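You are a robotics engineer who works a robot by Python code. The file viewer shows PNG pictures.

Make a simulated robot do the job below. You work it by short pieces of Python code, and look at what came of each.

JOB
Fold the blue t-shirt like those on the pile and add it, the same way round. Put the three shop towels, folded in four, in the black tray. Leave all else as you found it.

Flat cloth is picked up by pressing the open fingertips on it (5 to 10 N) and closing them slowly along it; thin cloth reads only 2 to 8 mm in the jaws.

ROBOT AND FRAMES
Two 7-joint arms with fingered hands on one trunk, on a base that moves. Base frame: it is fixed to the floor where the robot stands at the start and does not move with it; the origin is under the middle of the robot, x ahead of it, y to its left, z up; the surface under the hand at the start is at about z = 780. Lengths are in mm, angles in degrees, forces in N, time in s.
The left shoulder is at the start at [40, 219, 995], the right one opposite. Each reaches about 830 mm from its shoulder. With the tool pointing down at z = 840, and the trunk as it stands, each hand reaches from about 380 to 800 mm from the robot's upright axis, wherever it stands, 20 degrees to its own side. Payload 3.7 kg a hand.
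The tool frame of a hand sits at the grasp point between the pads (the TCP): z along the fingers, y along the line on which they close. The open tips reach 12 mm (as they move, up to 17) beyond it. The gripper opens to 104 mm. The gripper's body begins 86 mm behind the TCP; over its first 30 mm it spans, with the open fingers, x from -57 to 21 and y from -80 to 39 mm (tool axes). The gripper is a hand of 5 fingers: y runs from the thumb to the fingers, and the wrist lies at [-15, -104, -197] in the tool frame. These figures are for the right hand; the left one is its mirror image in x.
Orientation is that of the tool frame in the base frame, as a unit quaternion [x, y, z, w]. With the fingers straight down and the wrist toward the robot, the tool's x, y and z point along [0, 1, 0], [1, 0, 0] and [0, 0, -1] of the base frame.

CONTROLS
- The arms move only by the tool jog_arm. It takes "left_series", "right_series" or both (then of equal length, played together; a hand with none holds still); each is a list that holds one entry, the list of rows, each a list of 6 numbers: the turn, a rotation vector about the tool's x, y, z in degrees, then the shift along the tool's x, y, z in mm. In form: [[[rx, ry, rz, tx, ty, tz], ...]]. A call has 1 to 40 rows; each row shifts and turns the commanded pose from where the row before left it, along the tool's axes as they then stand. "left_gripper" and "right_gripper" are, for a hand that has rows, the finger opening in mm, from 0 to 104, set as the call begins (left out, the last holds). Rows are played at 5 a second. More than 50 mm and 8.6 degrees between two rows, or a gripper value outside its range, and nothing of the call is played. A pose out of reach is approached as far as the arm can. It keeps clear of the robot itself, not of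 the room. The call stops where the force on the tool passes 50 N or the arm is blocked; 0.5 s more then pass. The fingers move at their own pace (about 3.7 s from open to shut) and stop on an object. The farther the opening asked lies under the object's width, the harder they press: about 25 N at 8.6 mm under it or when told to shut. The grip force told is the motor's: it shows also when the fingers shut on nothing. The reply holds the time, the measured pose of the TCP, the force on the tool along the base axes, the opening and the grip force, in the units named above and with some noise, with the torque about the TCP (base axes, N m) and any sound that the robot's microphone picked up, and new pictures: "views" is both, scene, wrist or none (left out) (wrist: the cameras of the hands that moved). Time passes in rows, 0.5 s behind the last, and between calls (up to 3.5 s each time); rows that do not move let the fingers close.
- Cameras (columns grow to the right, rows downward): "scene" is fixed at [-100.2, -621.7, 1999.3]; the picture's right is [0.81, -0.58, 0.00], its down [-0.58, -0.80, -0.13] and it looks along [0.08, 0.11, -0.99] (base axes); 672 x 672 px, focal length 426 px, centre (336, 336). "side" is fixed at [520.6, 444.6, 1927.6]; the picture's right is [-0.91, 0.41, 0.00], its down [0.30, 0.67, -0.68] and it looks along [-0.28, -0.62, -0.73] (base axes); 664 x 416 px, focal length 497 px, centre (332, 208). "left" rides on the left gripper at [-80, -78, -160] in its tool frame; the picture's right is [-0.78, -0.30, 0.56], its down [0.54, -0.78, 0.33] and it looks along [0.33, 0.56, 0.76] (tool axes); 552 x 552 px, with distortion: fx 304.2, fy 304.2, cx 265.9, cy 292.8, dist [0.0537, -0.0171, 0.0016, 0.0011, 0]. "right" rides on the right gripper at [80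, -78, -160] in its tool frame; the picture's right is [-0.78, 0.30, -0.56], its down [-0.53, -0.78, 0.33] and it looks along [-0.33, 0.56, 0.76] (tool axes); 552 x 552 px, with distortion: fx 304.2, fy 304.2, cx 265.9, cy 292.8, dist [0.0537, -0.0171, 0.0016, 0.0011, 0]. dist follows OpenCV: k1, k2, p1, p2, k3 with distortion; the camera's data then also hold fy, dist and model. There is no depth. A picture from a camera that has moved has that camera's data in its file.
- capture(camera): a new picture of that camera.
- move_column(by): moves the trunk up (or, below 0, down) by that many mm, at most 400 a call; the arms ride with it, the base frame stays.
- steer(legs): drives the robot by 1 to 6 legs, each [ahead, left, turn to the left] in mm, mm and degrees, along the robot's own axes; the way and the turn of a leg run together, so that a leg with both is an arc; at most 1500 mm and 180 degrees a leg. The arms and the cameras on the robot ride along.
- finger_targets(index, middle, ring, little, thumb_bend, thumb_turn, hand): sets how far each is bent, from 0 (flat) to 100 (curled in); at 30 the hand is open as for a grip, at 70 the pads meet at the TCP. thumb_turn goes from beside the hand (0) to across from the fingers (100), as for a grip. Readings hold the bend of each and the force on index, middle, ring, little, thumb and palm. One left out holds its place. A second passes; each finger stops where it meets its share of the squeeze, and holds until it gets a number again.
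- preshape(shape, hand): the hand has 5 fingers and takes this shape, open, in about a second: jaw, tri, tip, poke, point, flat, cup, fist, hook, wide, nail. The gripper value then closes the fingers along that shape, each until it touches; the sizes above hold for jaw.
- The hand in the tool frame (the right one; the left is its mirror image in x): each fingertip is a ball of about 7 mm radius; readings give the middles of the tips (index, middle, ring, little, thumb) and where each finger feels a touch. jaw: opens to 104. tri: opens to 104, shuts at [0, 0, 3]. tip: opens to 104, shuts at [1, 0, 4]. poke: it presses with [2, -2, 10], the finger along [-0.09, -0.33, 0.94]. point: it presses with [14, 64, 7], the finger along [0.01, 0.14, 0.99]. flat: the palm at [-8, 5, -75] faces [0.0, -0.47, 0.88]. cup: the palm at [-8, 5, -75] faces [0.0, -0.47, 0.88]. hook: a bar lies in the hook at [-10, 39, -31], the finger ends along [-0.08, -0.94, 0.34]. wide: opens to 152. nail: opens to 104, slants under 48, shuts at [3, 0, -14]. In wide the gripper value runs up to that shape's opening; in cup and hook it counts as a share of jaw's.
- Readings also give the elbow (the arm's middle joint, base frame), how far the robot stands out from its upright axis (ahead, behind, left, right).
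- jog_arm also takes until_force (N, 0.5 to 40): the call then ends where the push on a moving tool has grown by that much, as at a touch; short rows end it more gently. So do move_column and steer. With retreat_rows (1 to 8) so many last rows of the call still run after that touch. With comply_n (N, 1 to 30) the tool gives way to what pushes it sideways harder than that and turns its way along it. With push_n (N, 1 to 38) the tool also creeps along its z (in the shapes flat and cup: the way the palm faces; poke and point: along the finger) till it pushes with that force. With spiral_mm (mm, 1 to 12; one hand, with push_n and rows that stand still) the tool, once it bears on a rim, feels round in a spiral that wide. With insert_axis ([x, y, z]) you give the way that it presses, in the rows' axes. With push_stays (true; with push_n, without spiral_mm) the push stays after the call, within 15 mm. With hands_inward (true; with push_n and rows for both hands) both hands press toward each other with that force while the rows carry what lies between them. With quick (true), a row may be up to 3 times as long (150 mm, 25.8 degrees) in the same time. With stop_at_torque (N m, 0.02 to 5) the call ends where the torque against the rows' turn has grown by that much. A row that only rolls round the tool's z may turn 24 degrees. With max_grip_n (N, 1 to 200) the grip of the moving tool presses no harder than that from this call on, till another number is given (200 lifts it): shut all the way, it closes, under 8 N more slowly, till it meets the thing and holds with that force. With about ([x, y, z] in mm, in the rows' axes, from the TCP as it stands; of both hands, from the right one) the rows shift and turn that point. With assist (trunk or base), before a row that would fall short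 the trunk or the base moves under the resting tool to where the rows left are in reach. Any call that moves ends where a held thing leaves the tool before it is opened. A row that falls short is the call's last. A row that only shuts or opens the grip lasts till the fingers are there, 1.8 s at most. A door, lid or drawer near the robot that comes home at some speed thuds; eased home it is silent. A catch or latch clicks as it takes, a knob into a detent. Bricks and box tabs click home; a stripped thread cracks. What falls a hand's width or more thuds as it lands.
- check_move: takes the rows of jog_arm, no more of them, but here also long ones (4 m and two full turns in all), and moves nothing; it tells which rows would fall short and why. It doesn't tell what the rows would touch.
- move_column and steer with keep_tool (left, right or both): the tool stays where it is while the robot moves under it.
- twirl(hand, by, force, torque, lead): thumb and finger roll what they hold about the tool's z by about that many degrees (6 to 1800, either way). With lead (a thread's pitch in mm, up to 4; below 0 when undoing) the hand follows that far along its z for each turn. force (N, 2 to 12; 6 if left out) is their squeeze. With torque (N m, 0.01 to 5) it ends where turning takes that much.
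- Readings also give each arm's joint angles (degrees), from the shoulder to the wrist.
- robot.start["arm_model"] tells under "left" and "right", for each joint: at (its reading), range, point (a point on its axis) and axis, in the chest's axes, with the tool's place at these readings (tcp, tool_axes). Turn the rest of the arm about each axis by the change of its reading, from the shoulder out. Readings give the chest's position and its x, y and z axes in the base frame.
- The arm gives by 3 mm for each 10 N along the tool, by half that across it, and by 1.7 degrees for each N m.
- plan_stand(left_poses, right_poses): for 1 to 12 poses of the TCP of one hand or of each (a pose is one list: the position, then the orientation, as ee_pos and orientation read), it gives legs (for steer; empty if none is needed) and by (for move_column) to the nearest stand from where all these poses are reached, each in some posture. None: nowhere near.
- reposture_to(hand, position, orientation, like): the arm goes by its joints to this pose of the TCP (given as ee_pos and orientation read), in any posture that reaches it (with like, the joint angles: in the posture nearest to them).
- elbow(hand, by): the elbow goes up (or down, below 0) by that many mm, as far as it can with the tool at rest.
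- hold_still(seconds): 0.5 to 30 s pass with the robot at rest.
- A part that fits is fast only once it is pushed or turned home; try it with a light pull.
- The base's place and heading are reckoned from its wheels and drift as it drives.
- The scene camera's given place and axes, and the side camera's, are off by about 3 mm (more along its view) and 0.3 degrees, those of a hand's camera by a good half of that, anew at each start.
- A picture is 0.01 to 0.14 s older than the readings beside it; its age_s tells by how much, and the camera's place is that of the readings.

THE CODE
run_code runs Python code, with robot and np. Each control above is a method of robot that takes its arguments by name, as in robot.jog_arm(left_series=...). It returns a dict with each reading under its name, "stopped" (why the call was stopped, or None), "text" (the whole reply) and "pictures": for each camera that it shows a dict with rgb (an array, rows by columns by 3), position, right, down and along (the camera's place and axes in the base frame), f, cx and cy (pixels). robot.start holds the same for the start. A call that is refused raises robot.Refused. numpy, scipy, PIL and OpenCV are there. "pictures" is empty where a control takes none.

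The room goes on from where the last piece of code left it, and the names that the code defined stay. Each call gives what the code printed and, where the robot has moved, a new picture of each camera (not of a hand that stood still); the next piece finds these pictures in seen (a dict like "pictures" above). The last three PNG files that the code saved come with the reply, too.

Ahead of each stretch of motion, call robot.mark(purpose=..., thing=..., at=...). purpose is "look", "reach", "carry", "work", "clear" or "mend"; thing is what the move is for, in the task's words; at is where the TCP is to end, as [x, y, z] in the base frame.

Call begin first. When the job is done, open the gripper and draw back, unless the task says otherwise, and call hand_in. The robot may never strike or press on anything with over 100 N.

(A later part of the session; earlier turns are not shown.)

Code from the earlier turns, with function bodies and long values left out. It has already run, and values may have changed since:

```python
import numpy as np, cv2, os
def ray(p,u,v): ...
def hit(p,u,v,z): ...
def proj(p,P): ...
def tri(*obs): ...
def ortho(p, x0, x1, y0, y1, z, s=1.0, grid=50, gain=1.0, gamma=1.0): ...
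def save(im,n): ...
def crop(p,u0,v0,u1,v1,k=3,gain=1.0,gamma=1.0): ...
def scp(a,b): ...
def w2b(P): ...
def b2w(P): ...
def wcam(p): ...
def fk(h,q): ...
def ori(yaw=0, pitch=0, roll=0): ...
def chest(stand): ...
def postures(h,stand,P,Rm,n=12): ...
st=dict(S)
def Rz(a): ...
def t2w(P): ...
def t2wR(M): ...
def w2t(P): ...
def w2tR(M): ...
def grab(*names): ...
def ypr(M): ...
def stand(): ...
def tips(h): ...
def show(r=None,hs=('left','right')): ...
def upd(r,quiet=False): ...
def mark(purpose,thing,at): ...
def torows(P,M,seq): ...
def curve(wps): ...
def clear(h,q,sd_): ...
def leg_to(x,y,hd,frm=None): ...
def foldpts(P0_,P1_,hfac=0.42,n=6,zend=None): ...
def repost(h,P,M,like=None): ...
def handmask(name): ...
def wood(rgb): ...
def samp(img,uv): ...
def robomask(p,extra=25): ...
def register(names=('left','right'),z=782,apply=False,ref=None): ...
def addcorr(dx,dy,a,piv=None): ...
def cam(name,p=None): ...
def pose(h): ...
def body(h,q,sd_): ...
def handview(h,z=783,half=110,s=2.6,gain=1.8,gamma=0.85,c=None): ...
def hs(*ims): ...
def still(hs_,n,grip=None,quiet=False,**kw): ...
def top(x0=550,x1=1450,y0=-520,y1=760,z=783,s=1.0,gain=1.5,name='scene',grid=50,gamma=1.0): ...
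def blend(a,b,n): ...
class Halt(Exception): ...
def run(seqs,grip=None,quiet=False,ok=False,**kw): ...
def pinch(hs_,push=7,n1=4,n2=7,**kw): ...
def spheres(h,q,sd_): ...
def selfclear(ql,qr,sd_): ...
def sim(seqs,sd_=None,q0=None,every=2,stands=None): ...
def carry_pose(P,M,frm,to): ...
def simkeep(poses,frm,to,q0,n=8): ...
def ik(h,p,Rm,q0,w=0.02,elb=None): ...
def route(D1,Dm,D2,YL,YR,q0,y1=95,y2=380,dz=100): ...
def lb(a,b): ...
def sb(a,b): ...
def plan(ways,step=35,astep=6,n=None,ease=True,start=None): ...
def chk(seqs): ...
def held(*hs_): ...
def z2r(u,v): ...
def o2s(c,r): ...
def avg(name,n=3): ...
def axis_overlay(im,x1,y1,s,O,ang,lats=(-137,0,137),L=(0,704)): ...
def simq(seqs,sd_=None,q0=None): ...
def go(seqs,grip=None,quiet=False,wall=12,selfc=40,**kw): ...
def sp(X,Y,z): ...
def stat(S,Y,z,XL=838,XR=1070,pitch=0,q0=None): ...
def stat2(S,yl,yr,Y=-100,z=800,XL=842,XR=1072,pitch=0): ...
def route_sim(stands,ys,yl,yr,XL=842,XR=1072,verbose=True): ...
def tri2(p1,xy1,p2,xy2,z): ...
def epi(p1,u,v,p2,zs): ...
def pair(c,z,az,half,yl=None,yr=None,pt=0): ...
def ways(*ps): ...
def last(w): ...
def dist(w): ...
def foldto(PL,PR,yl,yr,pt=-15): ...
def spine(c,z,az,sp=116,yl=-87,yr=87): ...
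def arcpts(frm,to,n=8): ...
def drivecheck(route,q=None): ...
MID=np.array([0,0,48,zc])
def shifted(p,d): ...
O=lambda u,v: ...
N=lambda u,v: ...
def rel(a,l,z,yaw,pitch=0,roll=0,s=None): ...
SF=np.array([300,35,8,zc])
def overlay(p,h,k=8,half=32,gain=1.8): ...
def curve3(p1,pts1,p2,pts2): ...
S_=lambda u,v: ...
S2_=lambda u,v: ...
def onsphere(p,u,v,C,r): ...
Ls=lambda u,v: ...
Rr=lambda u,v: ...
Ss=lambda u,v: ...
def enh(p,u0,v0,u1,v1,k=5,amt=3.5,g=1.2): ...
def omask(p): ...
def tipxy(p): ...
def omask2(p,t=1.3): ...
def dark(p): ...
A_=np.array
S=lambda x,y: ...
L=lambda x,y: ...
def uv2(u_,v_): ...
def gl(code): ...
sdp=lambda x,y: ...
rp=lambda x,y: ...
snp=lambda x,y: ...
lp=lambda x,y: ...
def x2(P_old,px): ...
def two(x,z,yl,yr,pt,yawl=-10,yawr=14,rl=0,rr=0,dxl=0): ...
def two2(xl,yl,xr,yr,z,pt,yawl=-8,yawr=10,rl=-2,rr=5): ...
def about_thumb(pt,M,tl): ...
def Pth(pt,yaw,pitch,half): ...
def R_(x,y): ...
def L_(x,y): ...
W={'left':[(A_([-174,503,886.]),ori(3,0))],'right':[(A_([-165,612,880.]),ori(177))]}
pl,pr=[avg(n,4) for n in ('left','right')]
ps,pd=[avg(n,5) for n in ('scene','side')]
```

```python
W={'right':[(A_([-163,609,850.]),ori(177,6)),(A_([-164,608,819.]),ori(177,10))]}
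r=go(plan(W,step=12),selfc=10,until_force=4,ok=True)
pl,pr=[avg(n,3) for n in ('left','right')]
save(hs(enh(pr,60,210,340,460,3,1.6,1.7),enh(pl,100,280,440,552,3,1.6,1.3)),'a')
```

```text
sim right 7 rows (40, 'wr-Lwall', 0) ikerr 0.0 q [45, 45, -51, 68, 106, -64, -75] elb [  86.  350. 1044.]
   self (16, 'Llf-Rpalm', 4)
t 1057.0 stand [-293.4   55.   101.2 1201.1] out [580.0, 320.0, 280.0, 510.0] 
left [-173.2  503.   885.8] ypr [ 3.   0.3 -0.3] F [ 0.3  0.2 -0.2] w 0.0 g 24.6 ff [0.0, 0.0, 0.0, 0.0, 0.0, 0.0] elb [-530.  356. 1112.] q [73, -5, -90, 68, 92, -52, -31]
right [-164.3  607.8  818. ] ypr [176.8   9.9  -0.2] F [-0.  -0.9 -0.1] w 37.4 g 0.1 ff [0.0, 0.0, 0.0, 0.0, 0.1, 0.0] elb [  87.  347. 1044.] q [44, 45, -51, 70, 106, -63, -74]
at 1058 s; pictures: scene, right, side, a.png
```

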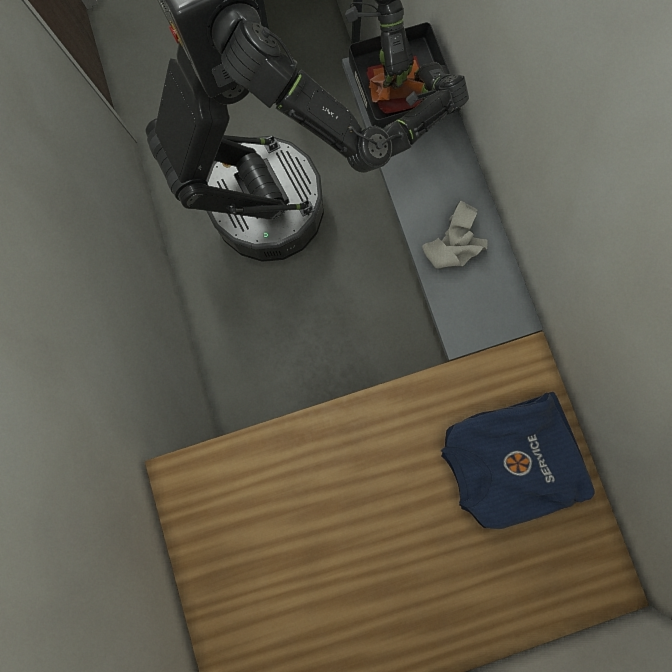

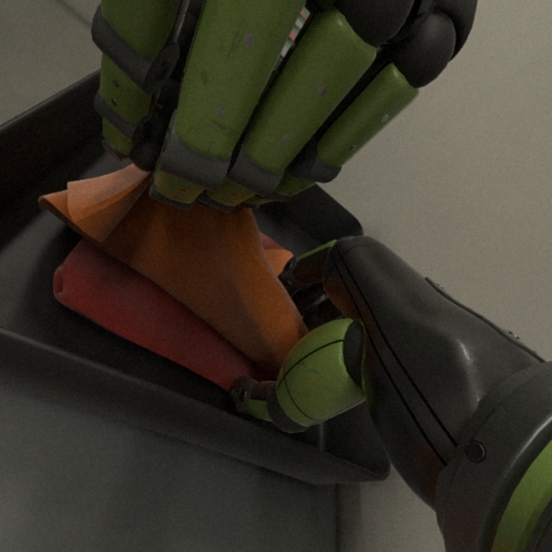

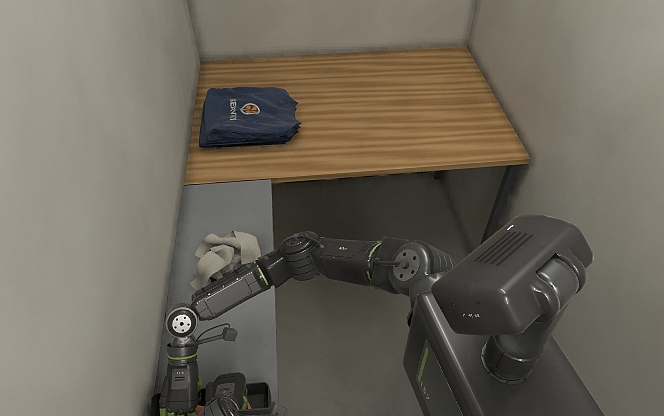

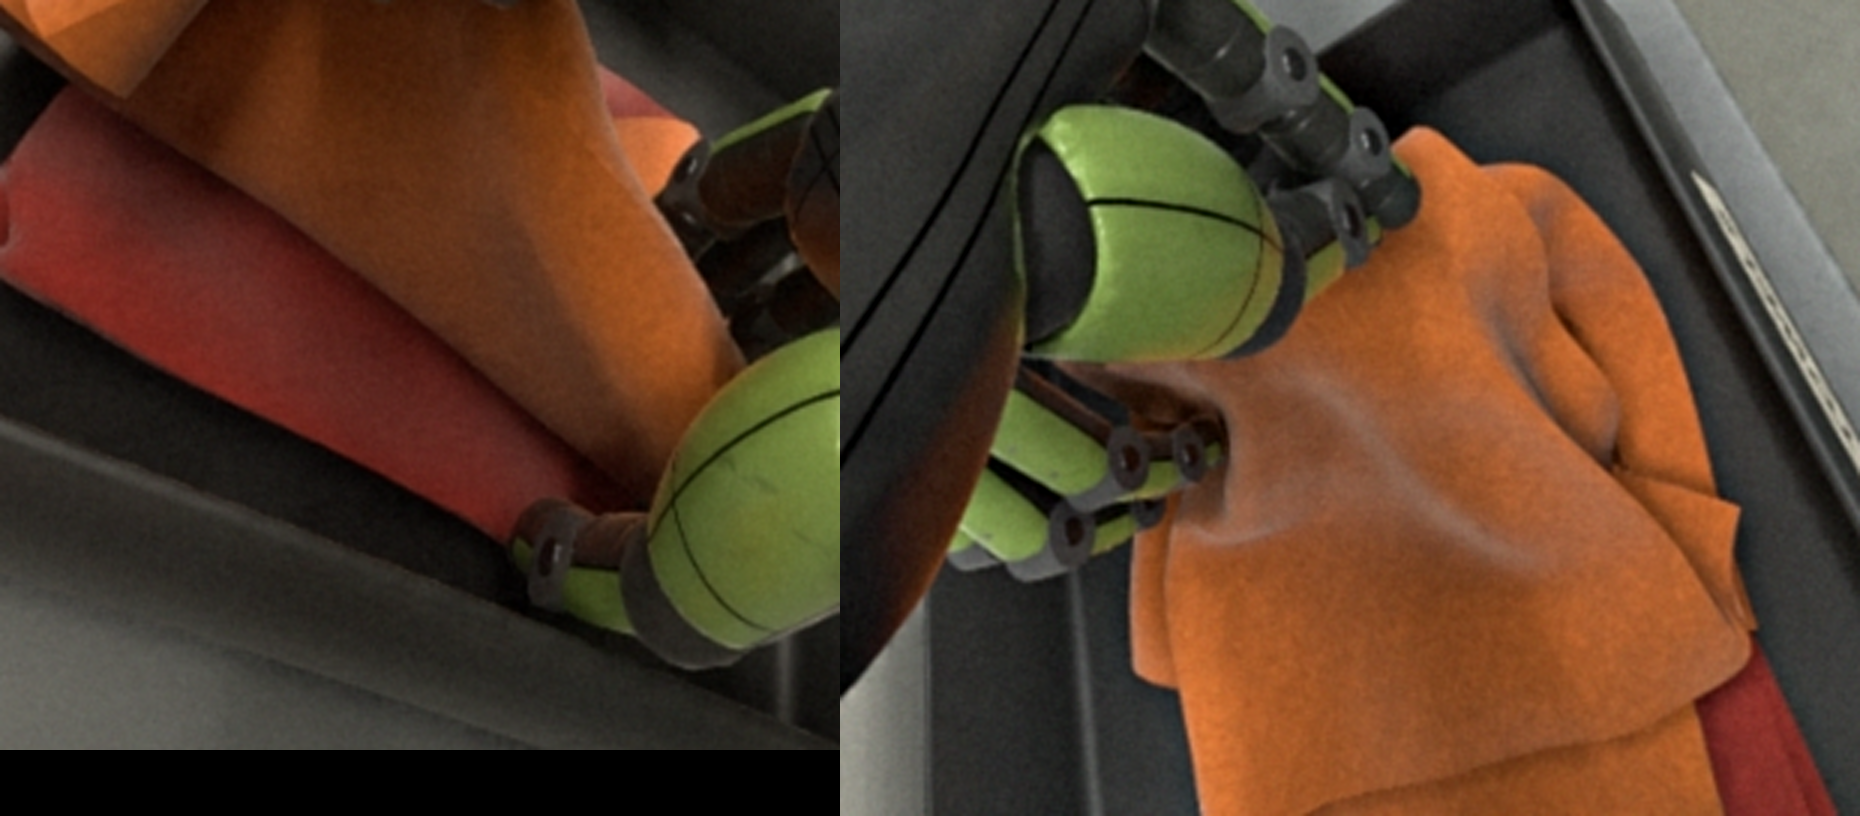

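```python
W={'right':[(A_([-165,608,826.]),ori(177,6))]}
sq=plan(W,n=4)
for h in sq: sq[h]=sq[h]+[sq[h][-1]]*5
r=run(sq,grip={'right':0},ok=True)
print(st['right_fingertips'])
pl,pr=[avg(n,3) for n in ('left','right')]
save(hs(enh(pr,30,160,340,460,3,1.6,1.7),enh(pl,100,280,440,552,3,1.6,1.3)),'a')
```

```text
t 1059.9 stand [-293.4   55.   101.2 1201.3] out [580.0, 320.0, 280.0, 510.0] 
left [-173.2  503.   885.8] ypr [ 3.   0.3 -0.3] F [ 0.2  0.3 -0.4] w 0.0 g 24.8 ff [0.0, 0.0, 0.0, 0.0, 0.0, 0.1] elb [-530.  356. 1112.] q [73, -5, -90, 68, 92, -52, -31]
right [-165.2  608.1  826.5] ypr [1.773e+02 6.400e+00 1.000e-01] F [ 0.1 -1.2 -0.5] w 0.0 g 25.3 ff [0.0, 0.1, 0.0, 0.0, 0.0, 0.0] elb [  86.  355. 1055.] q [48, 46, -54, 72, 103, -64, -70]
[[6.9, 6.8, 5.5], [-10.4, 4.8, 6.3], [-26.9, -0.7, -0.1], [-42.9, 1.7, -11.9], [0.0, -7.5, 4.5]]
at 1060 s; pictures: scene, right, side, a.png
```

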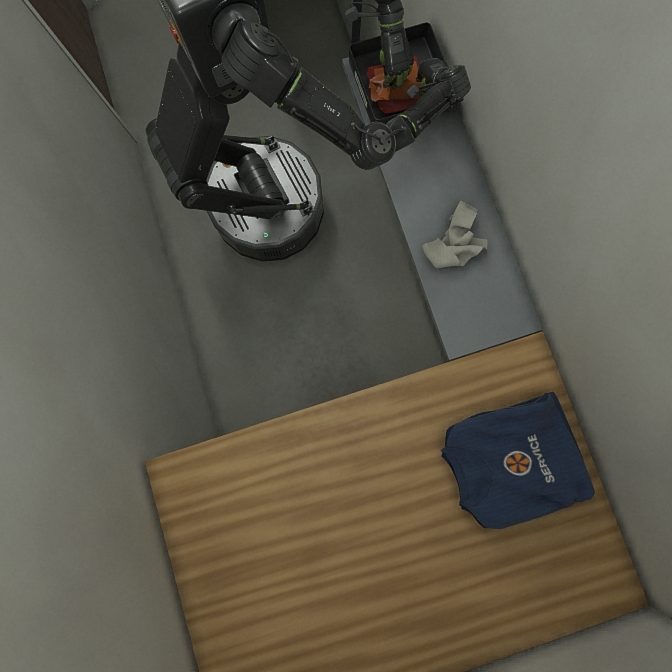

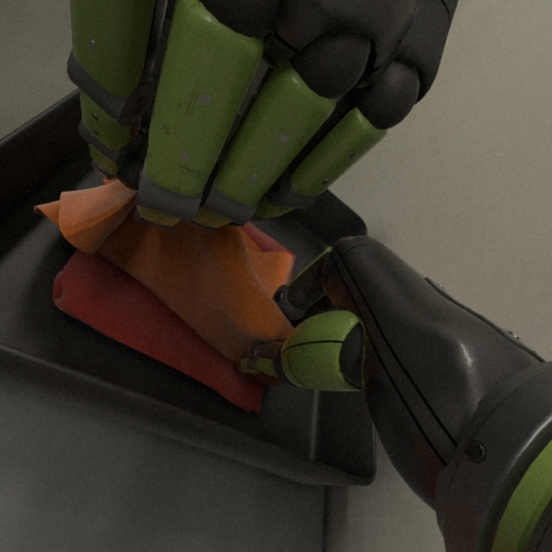

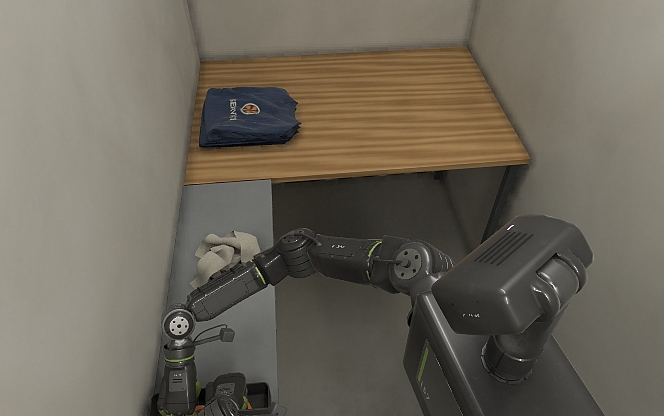

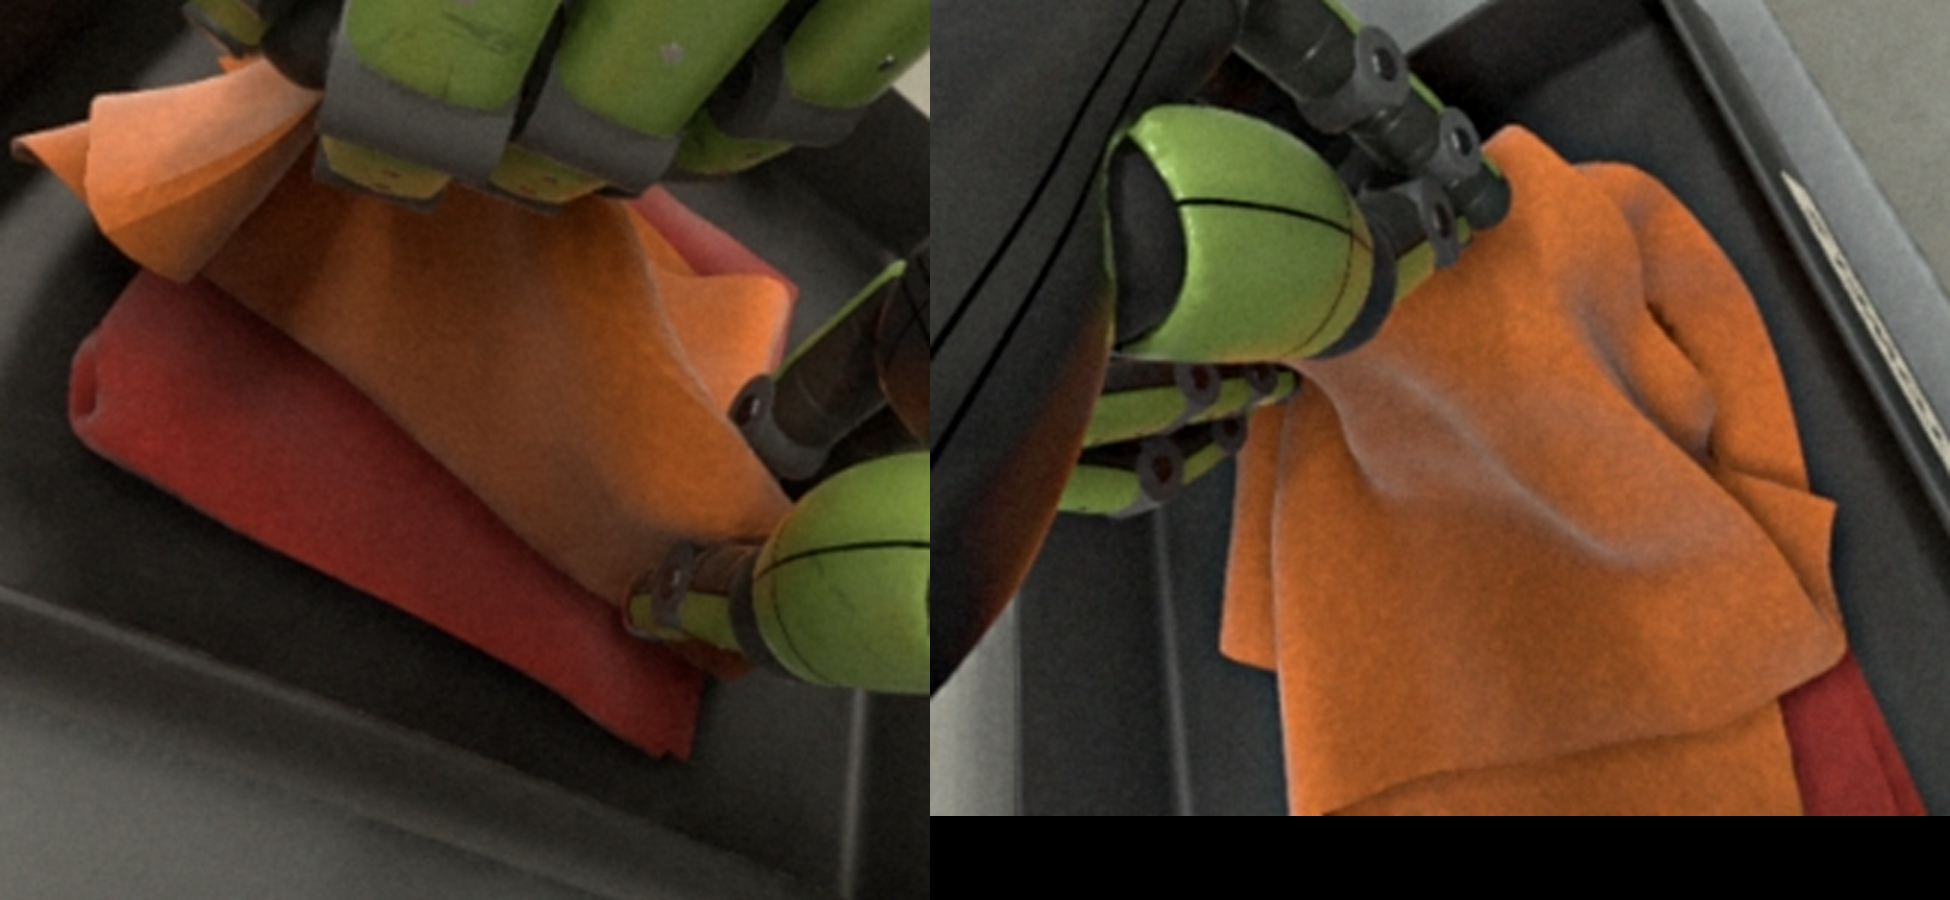

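```python
W={'right':[(A_([-171,611,853.]),ori(177,0))],'left':[(A_([-172,505,877.]),ori(3,0))]}
r=go(plan(W,step=9),selfc=10)
pl,pr,ps=[avg(n,4) for n in ('left','right','scene')]
save(hs(enh(pr,10,160,340,460,3,1.6,1.7),enh(pl,140,280,440,552,3,1.6,1.3)),'a')
save(crop(ps,340,20,470,140,6,1.6),'b')
```

```text
sim right 5 rows (41, 'wr-Lwall', 4) ikerr 0.0 q [53, 45, -58, 75, 97, -67, -60] elb [  83.  370. 1071.]
sim left 5 rows (147, 'wr-Lwall', 4) ikerr 0.0 q [72, -7, -90, 65, 93, -52, -33] elb [-521.  354. 1107.]
   self (14, 'Llf-Rpalm', 0)
t 1061.4 stand [-293.4   55.   101.2 1201.3] out [590.0, 320.0, 280.0, 510.0] 
left [-172.5  505.3  877. ] ypr [ 3.1 -0.1  0.2] F [0.1 0.1 0.3] w 0.0 g 25.4 ff [0.1, 0.1, 0.0, 0.1, 0.0, 0.0] elb [-526.  355. 1108.] q [73, -6, -90, 67, 92, -52, -32]
right [-170.6  610.6  853.1] ypr [ 1.768e+02 -3.000e-01 -1.000e-01] F [ 0.2 -1.3 -0.8] w 0.0 g 25.5 ff [0.0, 0.0, 0.1, 0.1, 0.0, 0.0] elb [  84.  368. 1072.] q [54, 46, -58, 76, 96, -67, -59]
at 1062 s; pictures: scene, right, left, side, a.png, b.png
```

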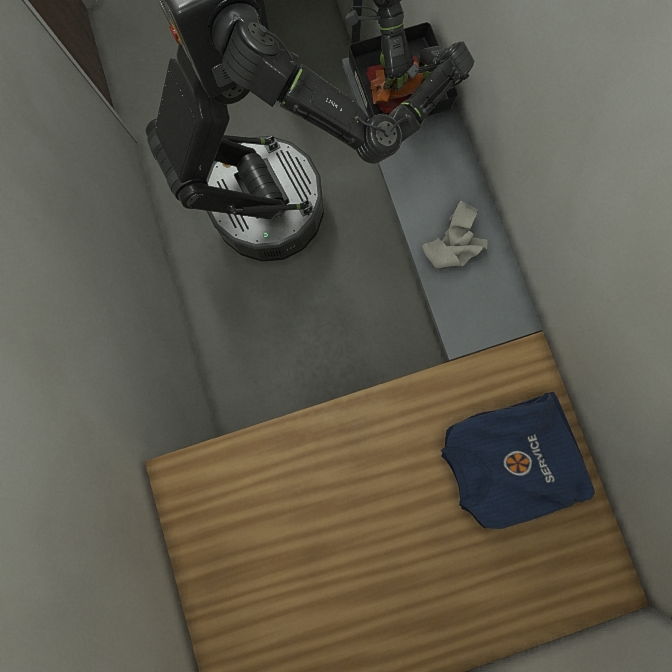

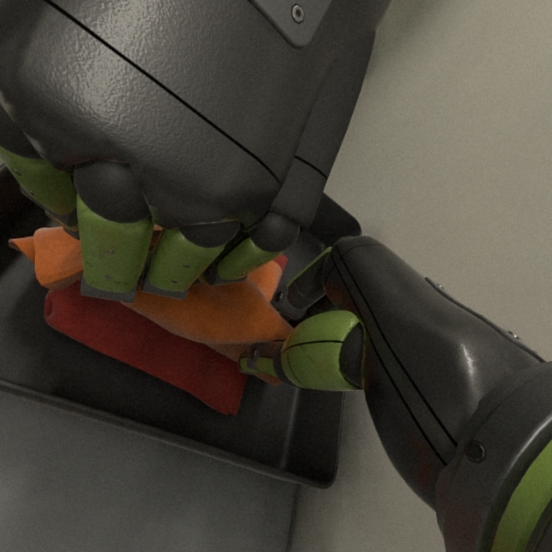

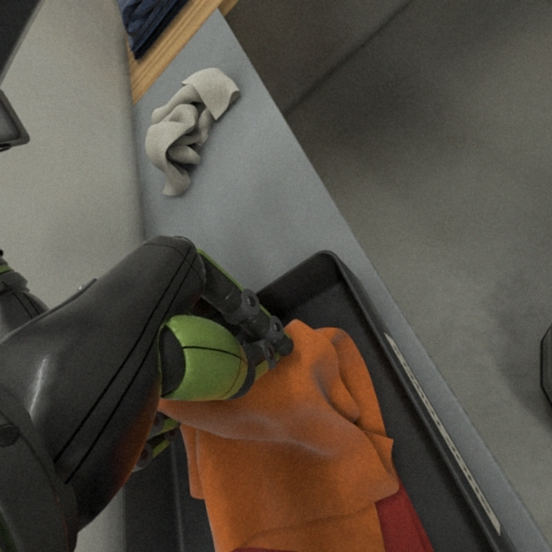

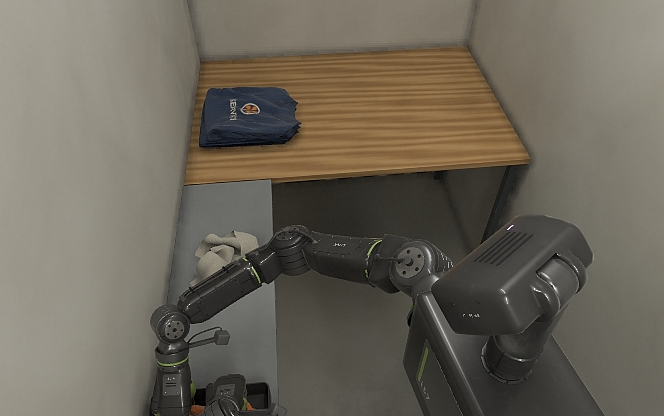

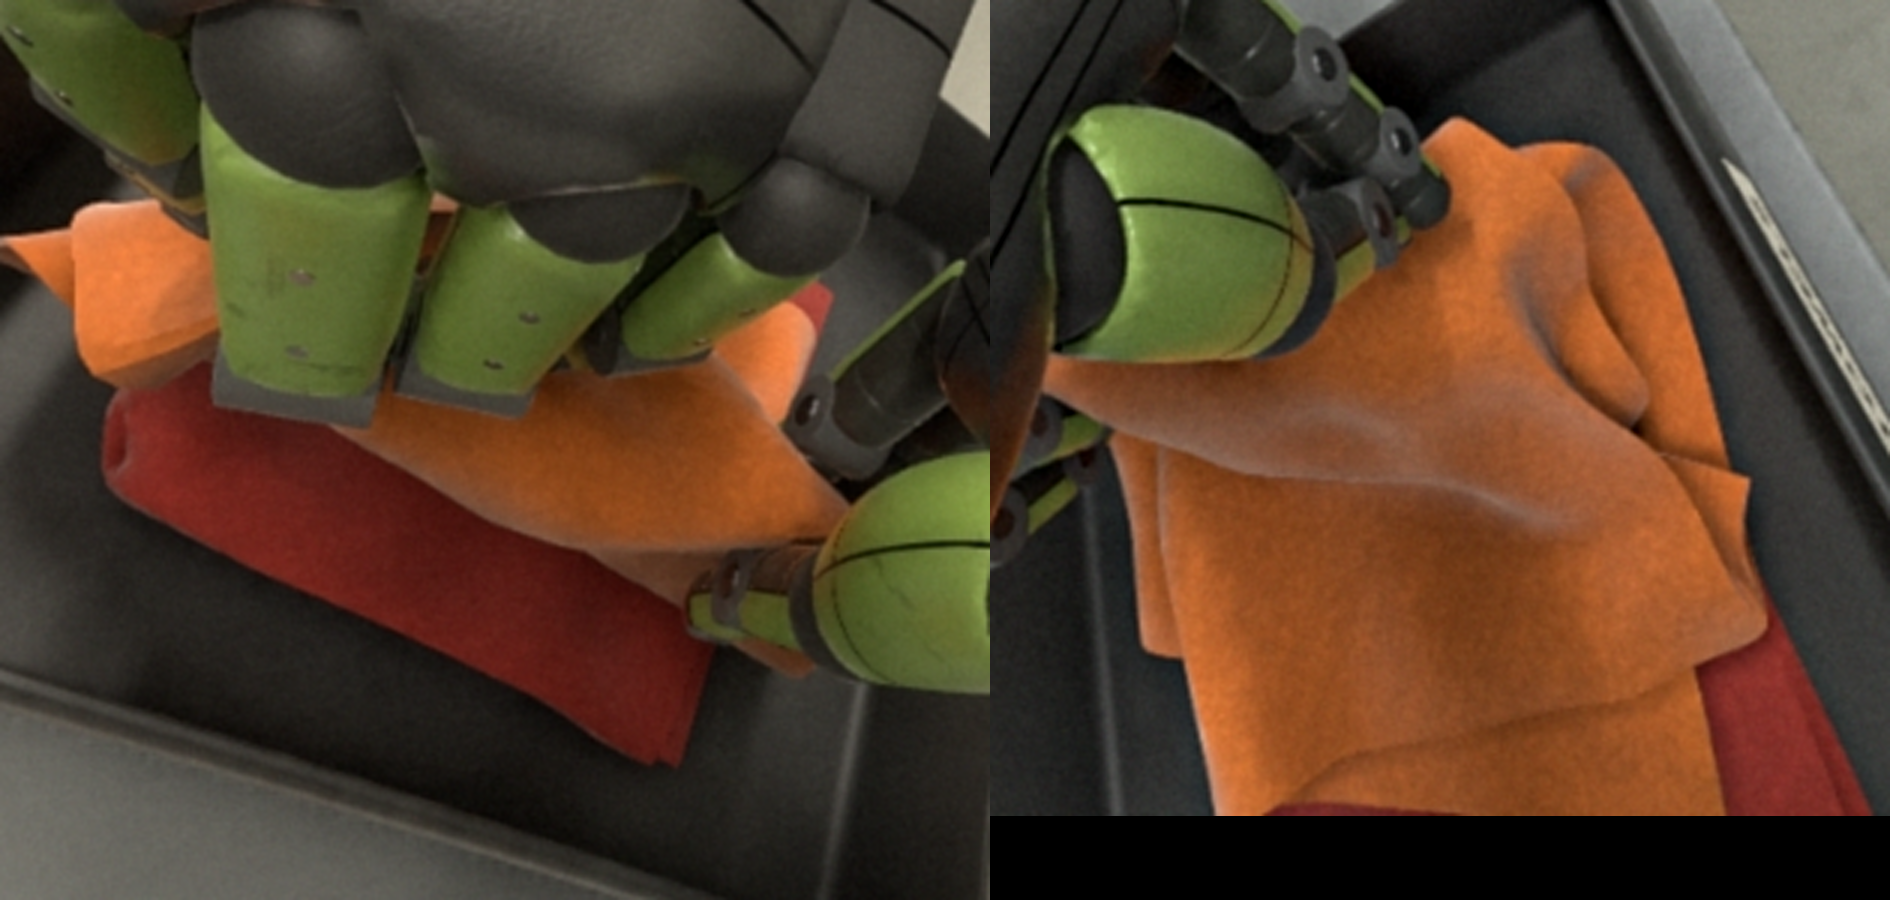

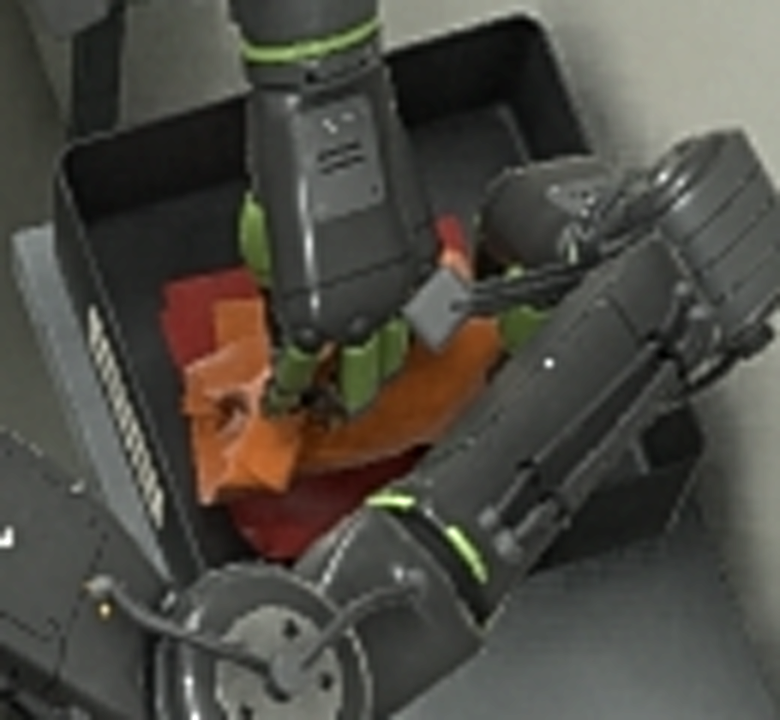

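```python
mark('mend','orange shop towel',[-200,590,1060])
still(['left'],2,{'left':30},quiet=True)
W={'left':[(A_([-185,485,905.]),ori(10,0)),(A_([-250,440,930.]),ori(35,15)),(A_([-285,440,935.]),ori(40,25))],
   'right':[(A_([-180,608,885.]),ori(177,0)),(A_([-200,596,980.]),ori(172,0)),(A_([-200,590,1060.]),ori(165,0))]}
sq=plan(W,step=22)
r=go(sq,selfc=10)
pl,pr,ps,pd=[avg(n,3) for n in ('left','right','scene','side')]
save(hs(crop(pl,0,0,552,552,2,1.3),crop(pr,0,150,400,552,2,1.6)),'a')
```

```text
sim left 13 rows (156, 'wr-Lwall', 0) ikerr 0.0 q [51, 31, -77, 123, 26, -45, 35] elb [-704.  241. 1027.]
sim right 13 rows (42, 'wr-Lwall', 0) ikerr 0.0 q [72, 50, -54, 94, 95, -79, -24] elb [  99.  387. 1148.]
   self (22, 'Lpalm-Rcam', 0)
t 1066.3 stand [-293.4   55.   101.2 1201.2] out [570.0, 320.0, 430.0, 530.0] 
left [-284.9  439.3  935.5] ypr [40.2 25.   0. ] F [-0.4 -0.   0.6] w 31.4 g 0.1 ff [0.1, 0.1, 0.0, 0.0, 0.0, 0.1] elb [-714.  258. 1058.] q [59, 32, -86, 124, 22, -43, 46]
right [-199.5  590.1 1059.8] ypr [1.65e+02 1.00e-01 0.00e+00] F [ 0.1 -0.6 -0.7] w 0.0 g 24.9 ff [0.1, 0.1, 0.0, 0.1, 0.0, 0.0] elb [  99.  385. 1147.] q [72, 50, -53, 95, 95, -79, -24]
at 1067 s; pictures: scene, right, left, side, a.png
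```

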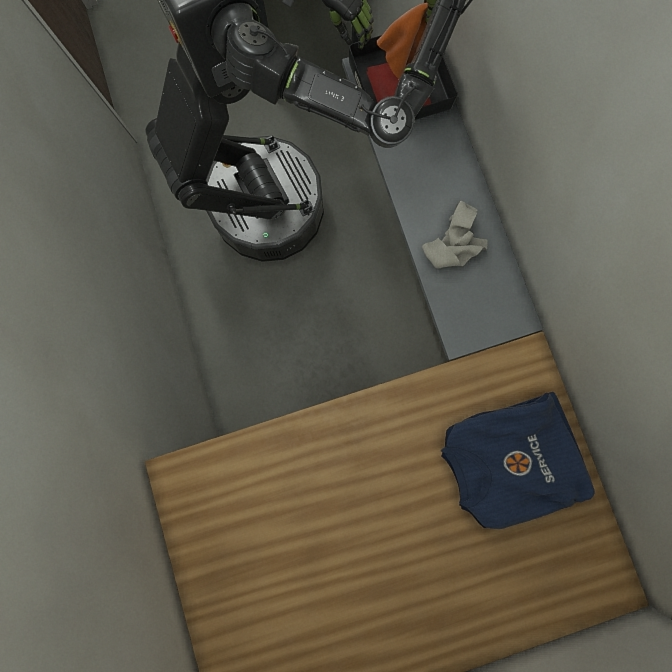

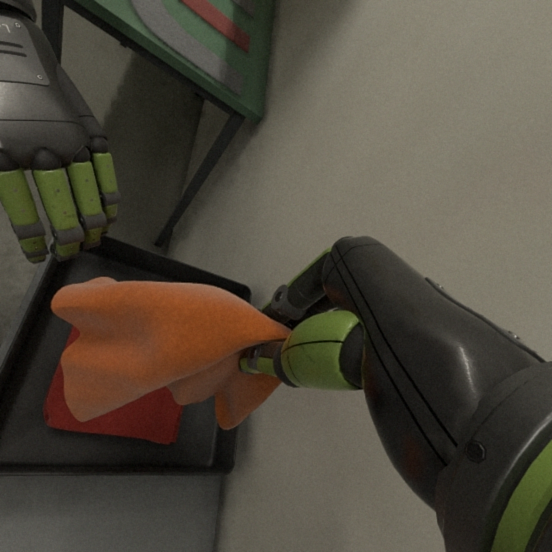

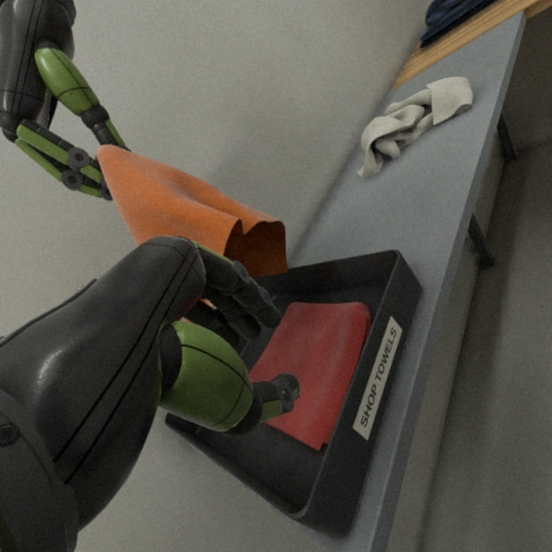

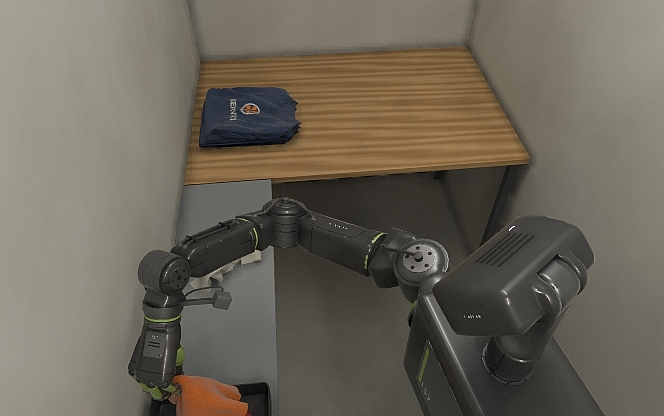

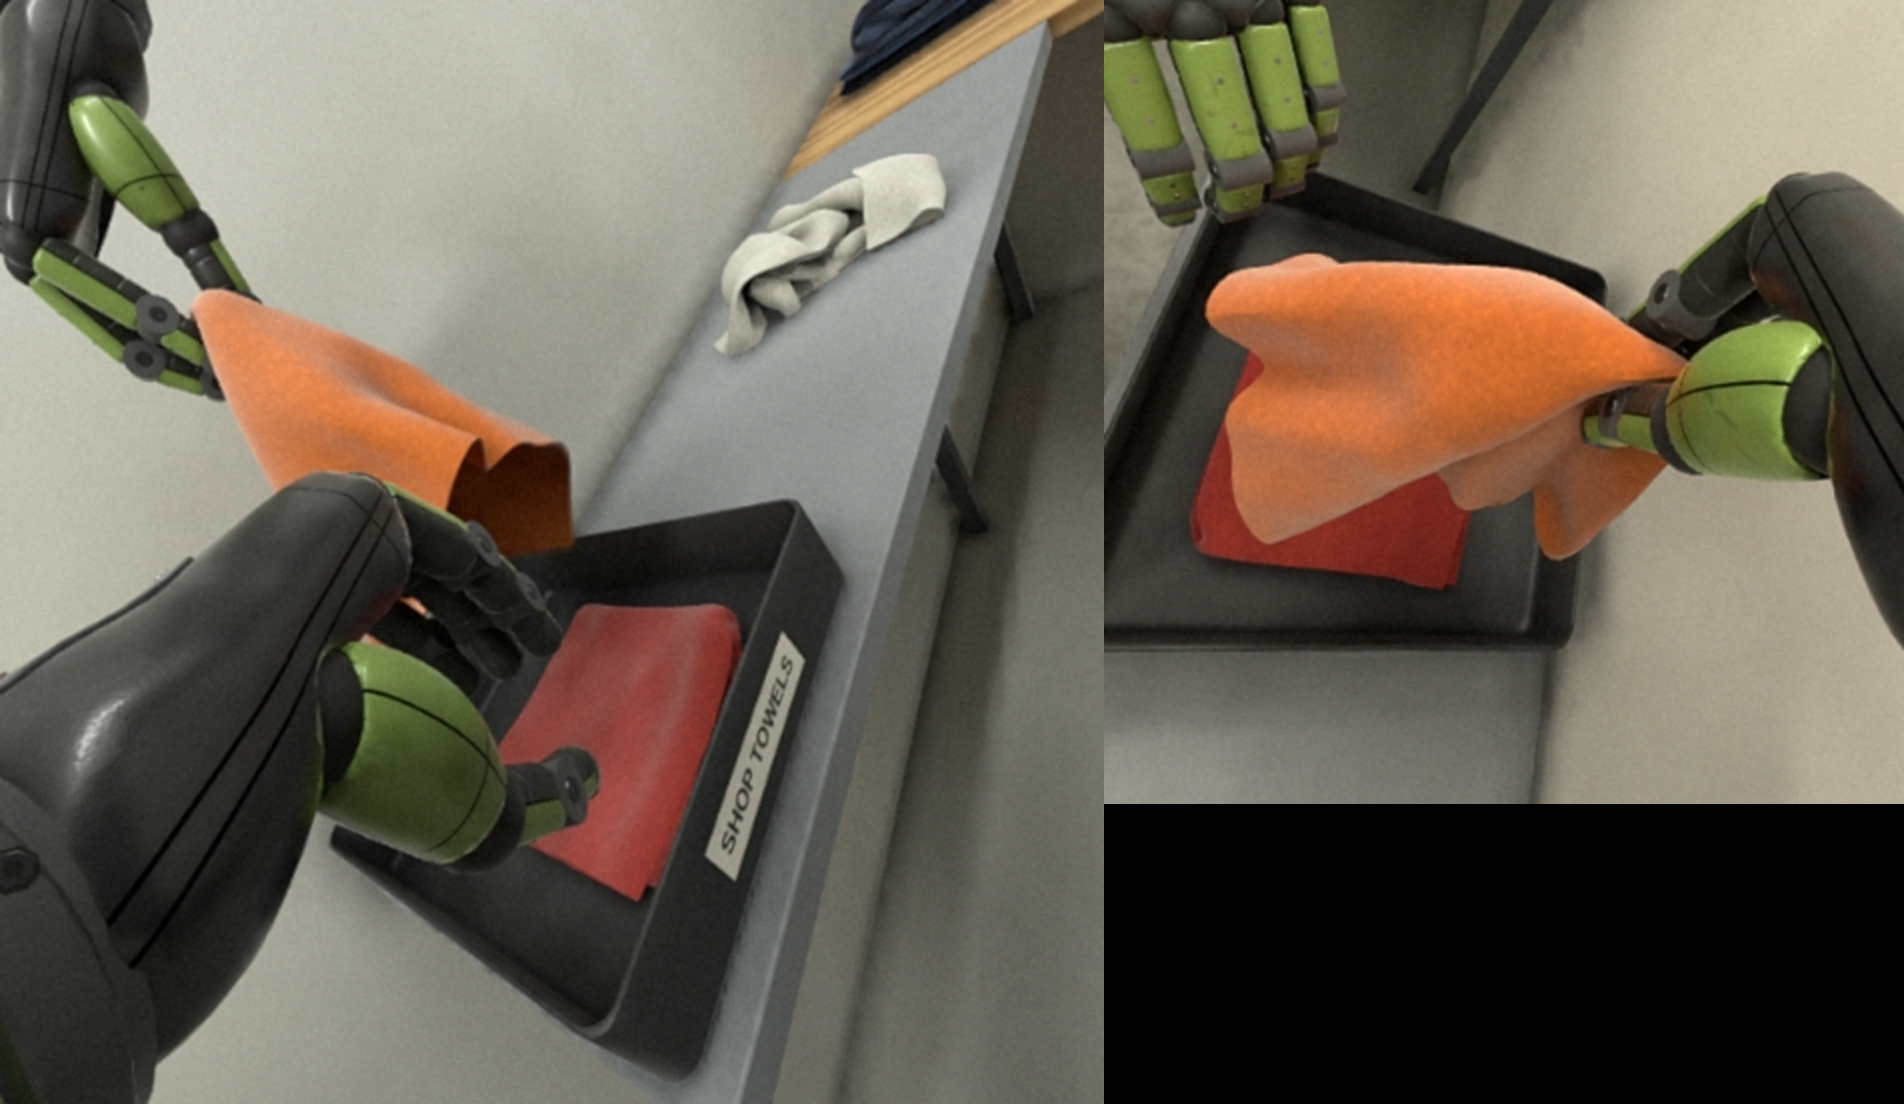

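```python
mark('mend','orange shop towel',[790,40,1120])
W={'left':[(A_([-330,430,990.]),ori(45,20)),(A_([-450,455,1060.]),ori(60,10))],
   'right':[(A_([-215,580,1100.]),ori(163,0)),(A_([-250,545,1120.]),ori(158,0))]}
sq=plan(W,step=30)
q,t,c,s_,e=simq(sq);print(t)
drivecheck([MID,SF],q={h:np.array(q[h][-1] if np.ndim(q[h])>1 else q[h]) for h in q})
```

```text
sim left 10 rows (205, 'lf-Lwall', 9) ikerr 0.0 q [83, 51, -74, 131, 63, -64, 42] elb [-789.  215. 1180.]
sim right 10 rows (64, 'lf-Lwall', 0) ikerr 0.0 q [80, 46, -54, 104, 91, -82, -1] elb [  81.  404. 1174.]
   self (110, 'Lcam-chest', 2)

drive ((43, 'elb-Rwall', 'right'), [300.0, 35.0, 8.0])
at 1067 s; pictures: none, as the robot has not moved
```

```python
W={'left':[(A_([-320,450,990.]),ori(42,18)),(A_([-400,480,1050.]),ori(50,10))],
   'right':[(A_([-198,580,1100.]),ori(163,0)),(A_([-190,550,1120.]),ori(158,0))]}
go(plan(W,step=30),selfc=20)
drivecheck([MID,SF])
r=upd(robot.steer(legs=[leg_to(*MID[:3]),leg_to(*SF[:3],frm=MID)]))
pl,pr,ps,pd=[avg(n,3) for n in ('left','right','scene','side')]
save(hs(overlay(ps,'left'),overlay(pd,'left'),overlay(pd,'right')),'a')
```

```text
sim left 8 rows (176, 'lf-Lwall', 7) ikerr 0.0 q [85, 42, -79, 122, 66, -58, 34] elb [-760.  256. 1182.]
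sim right 8 rows (64, 'lf-Lwall', 0) ikerr 0.0 q [77, 55, -51, 104, 96, -83, -9] elb [ 119.  375. 1173.]
   self (115, 'Lcam-chest', 0)
t 1069.5 stand [-293.4   55.   101.2 1201.8] out [530.0, 320.0, 480.0, 550.0] 
left [-399.5  480.8 1049.3] ypr [50.  10.1 -0.1] F [ 0.1 -0.2  0.1] w 31.4 g 0.2 ff [0.0, 0.0, 0.1, 0.1, 0.0, 0.0] elb [-762.  257. 1188.] q [86, 42, -80, 122, 66, -57, 35]
right [-190.6  549.7 1119.9] ypr [157.9   0.    0.3] F [ 0.5 -1.1 -1. ] w 0.0 g 24.3 ff [0.0, 0.1, 0.0, 0.0, 0.0, 0.0] elb [ 118.  373. 1175.] q [78, 55, -52, 105, 96, -83, -8]
drive ((6, 'elb-Rwall', 'right'), [300.0, 35.0, 8.0])
t 1074.8 stand [ 290.9   41.3    8.7 1201.8] out [530.0, 320.0, 480.0, 550.0] 
left [ 717.8  123.  1049. ] ypr [-42.5  10.   -0.1] F [ 0.3 -0.   0.4] w 31.4 g 0.0 ff [0.0, 0.1, 0.0, 0.0, 0.0, 0.1] elb [ 515.  494. 1188.] q [86, 42, -80, 122, 66, -57, 35]
right [ 782.9  -92.  1120.2] ypr [65.6 -0.3 -0. ] F [-1.1 -0.2 -0.8] w 0.0 g 24.7 ff [0.0, 0.0, 0.0, 0.1, 0.0, 0.1] elb [ 594. -392. 1175.] q [78, 55, -52, 105, 96, -83, -8]
at 1078 s; pictures: scene, right, left, side, a.png
```

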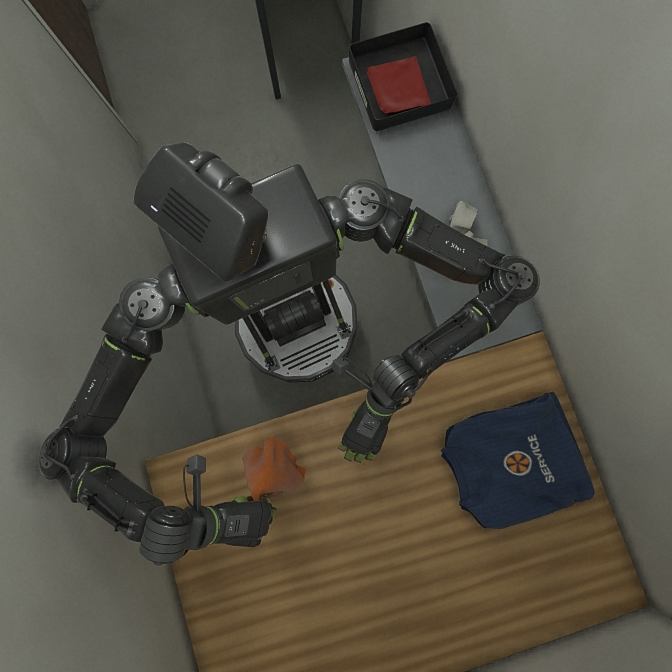

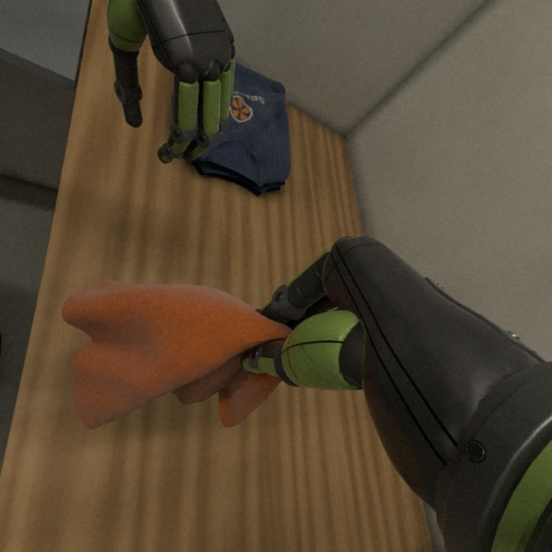

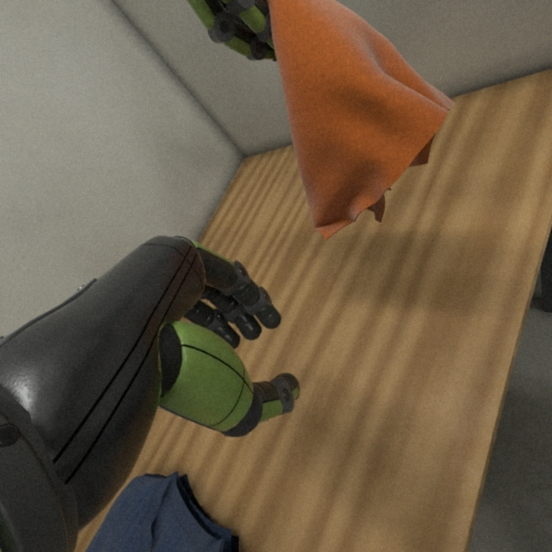

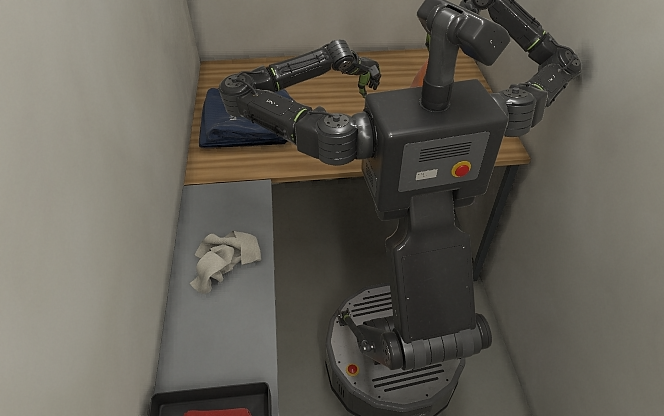

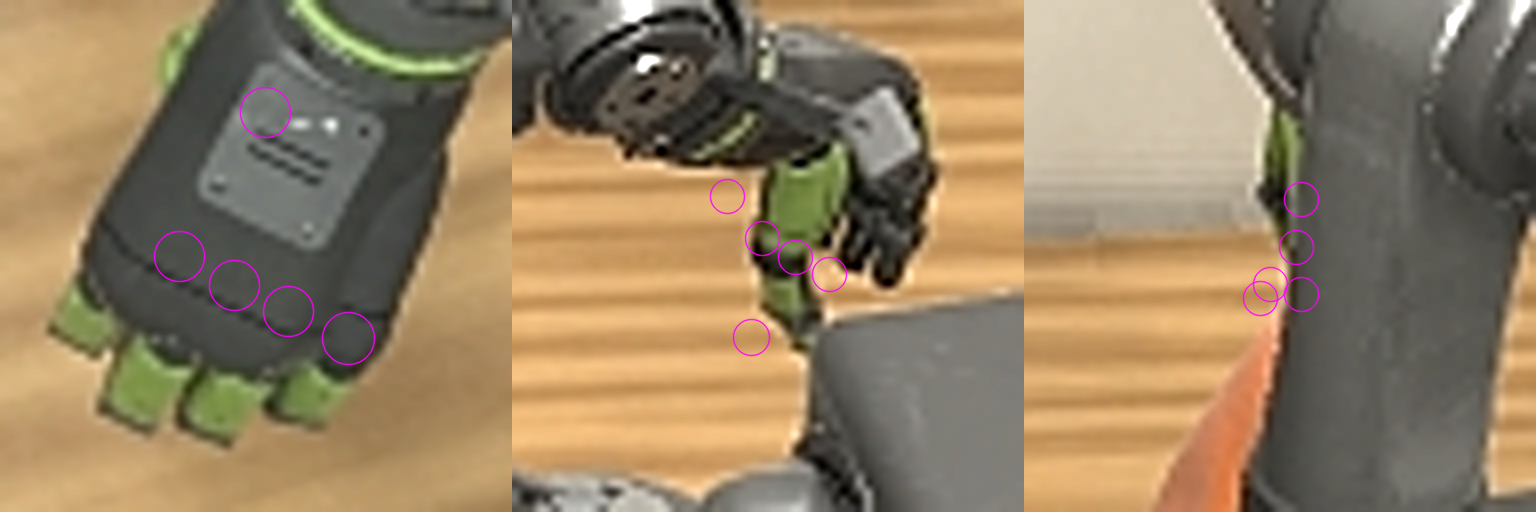

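```python
print(r['text'][:600])
save(hs(ortho(ps,600,1150,150,700,833,1.3,50,1.4),ortho(pr,600,1150,150,700,833,1.3,50,1.8)),'a')
save(hs(ortho(ps,550,1000,-500,300,781,0.9,50,1.4),ortho(pr,550,1000,-500,300,781,0.9,50,1.8)),'b')
save(hs(ortho(pl,550,1450,-520,400,781,0.8,50,1.4),ortho(ps,550,1450,-520,400,781,0.8,50,1.4)),'c')
```

```text
time: 1074.8
left_ee_pos: [-104.9, -724.1, 1049.0]
left_orientation: [0.865, -0.494, -0.044, 0.075]
left_wrist_force: [-0.1, -0.3, 0.4]
left_ft_torque: [0.07, -0.06, -0.02]
left_grip_width: 31.4
left_grip_force: 0.0
left_shape: jaw
left_bend: [59.0, 58.0, 58.0, 58.0, 58.0, 100.0]
left_finger forces: [0.0, 0.1, 0.0, 0.0, 0.0, 0.1]
left_fingertips: [[-5.8, 22.2, 4.4], [10.7, 23.0, 3.8], [26.6, 23.4, 1.2], [42.6, 24.3, -12.4], [0.1, -23.0, 3.4]]
left_joint angles: [86.0, 42.0, -80.4, 122.4, 66.0, -56.9, 35.2]
left_elbow: [312.1, -637.0, 1188.0]
right_ee_pos: [-325.1, -724.1, 1120.2]
right_orienta
at 1078 s; pictures: a.png, b.png, c.png
```

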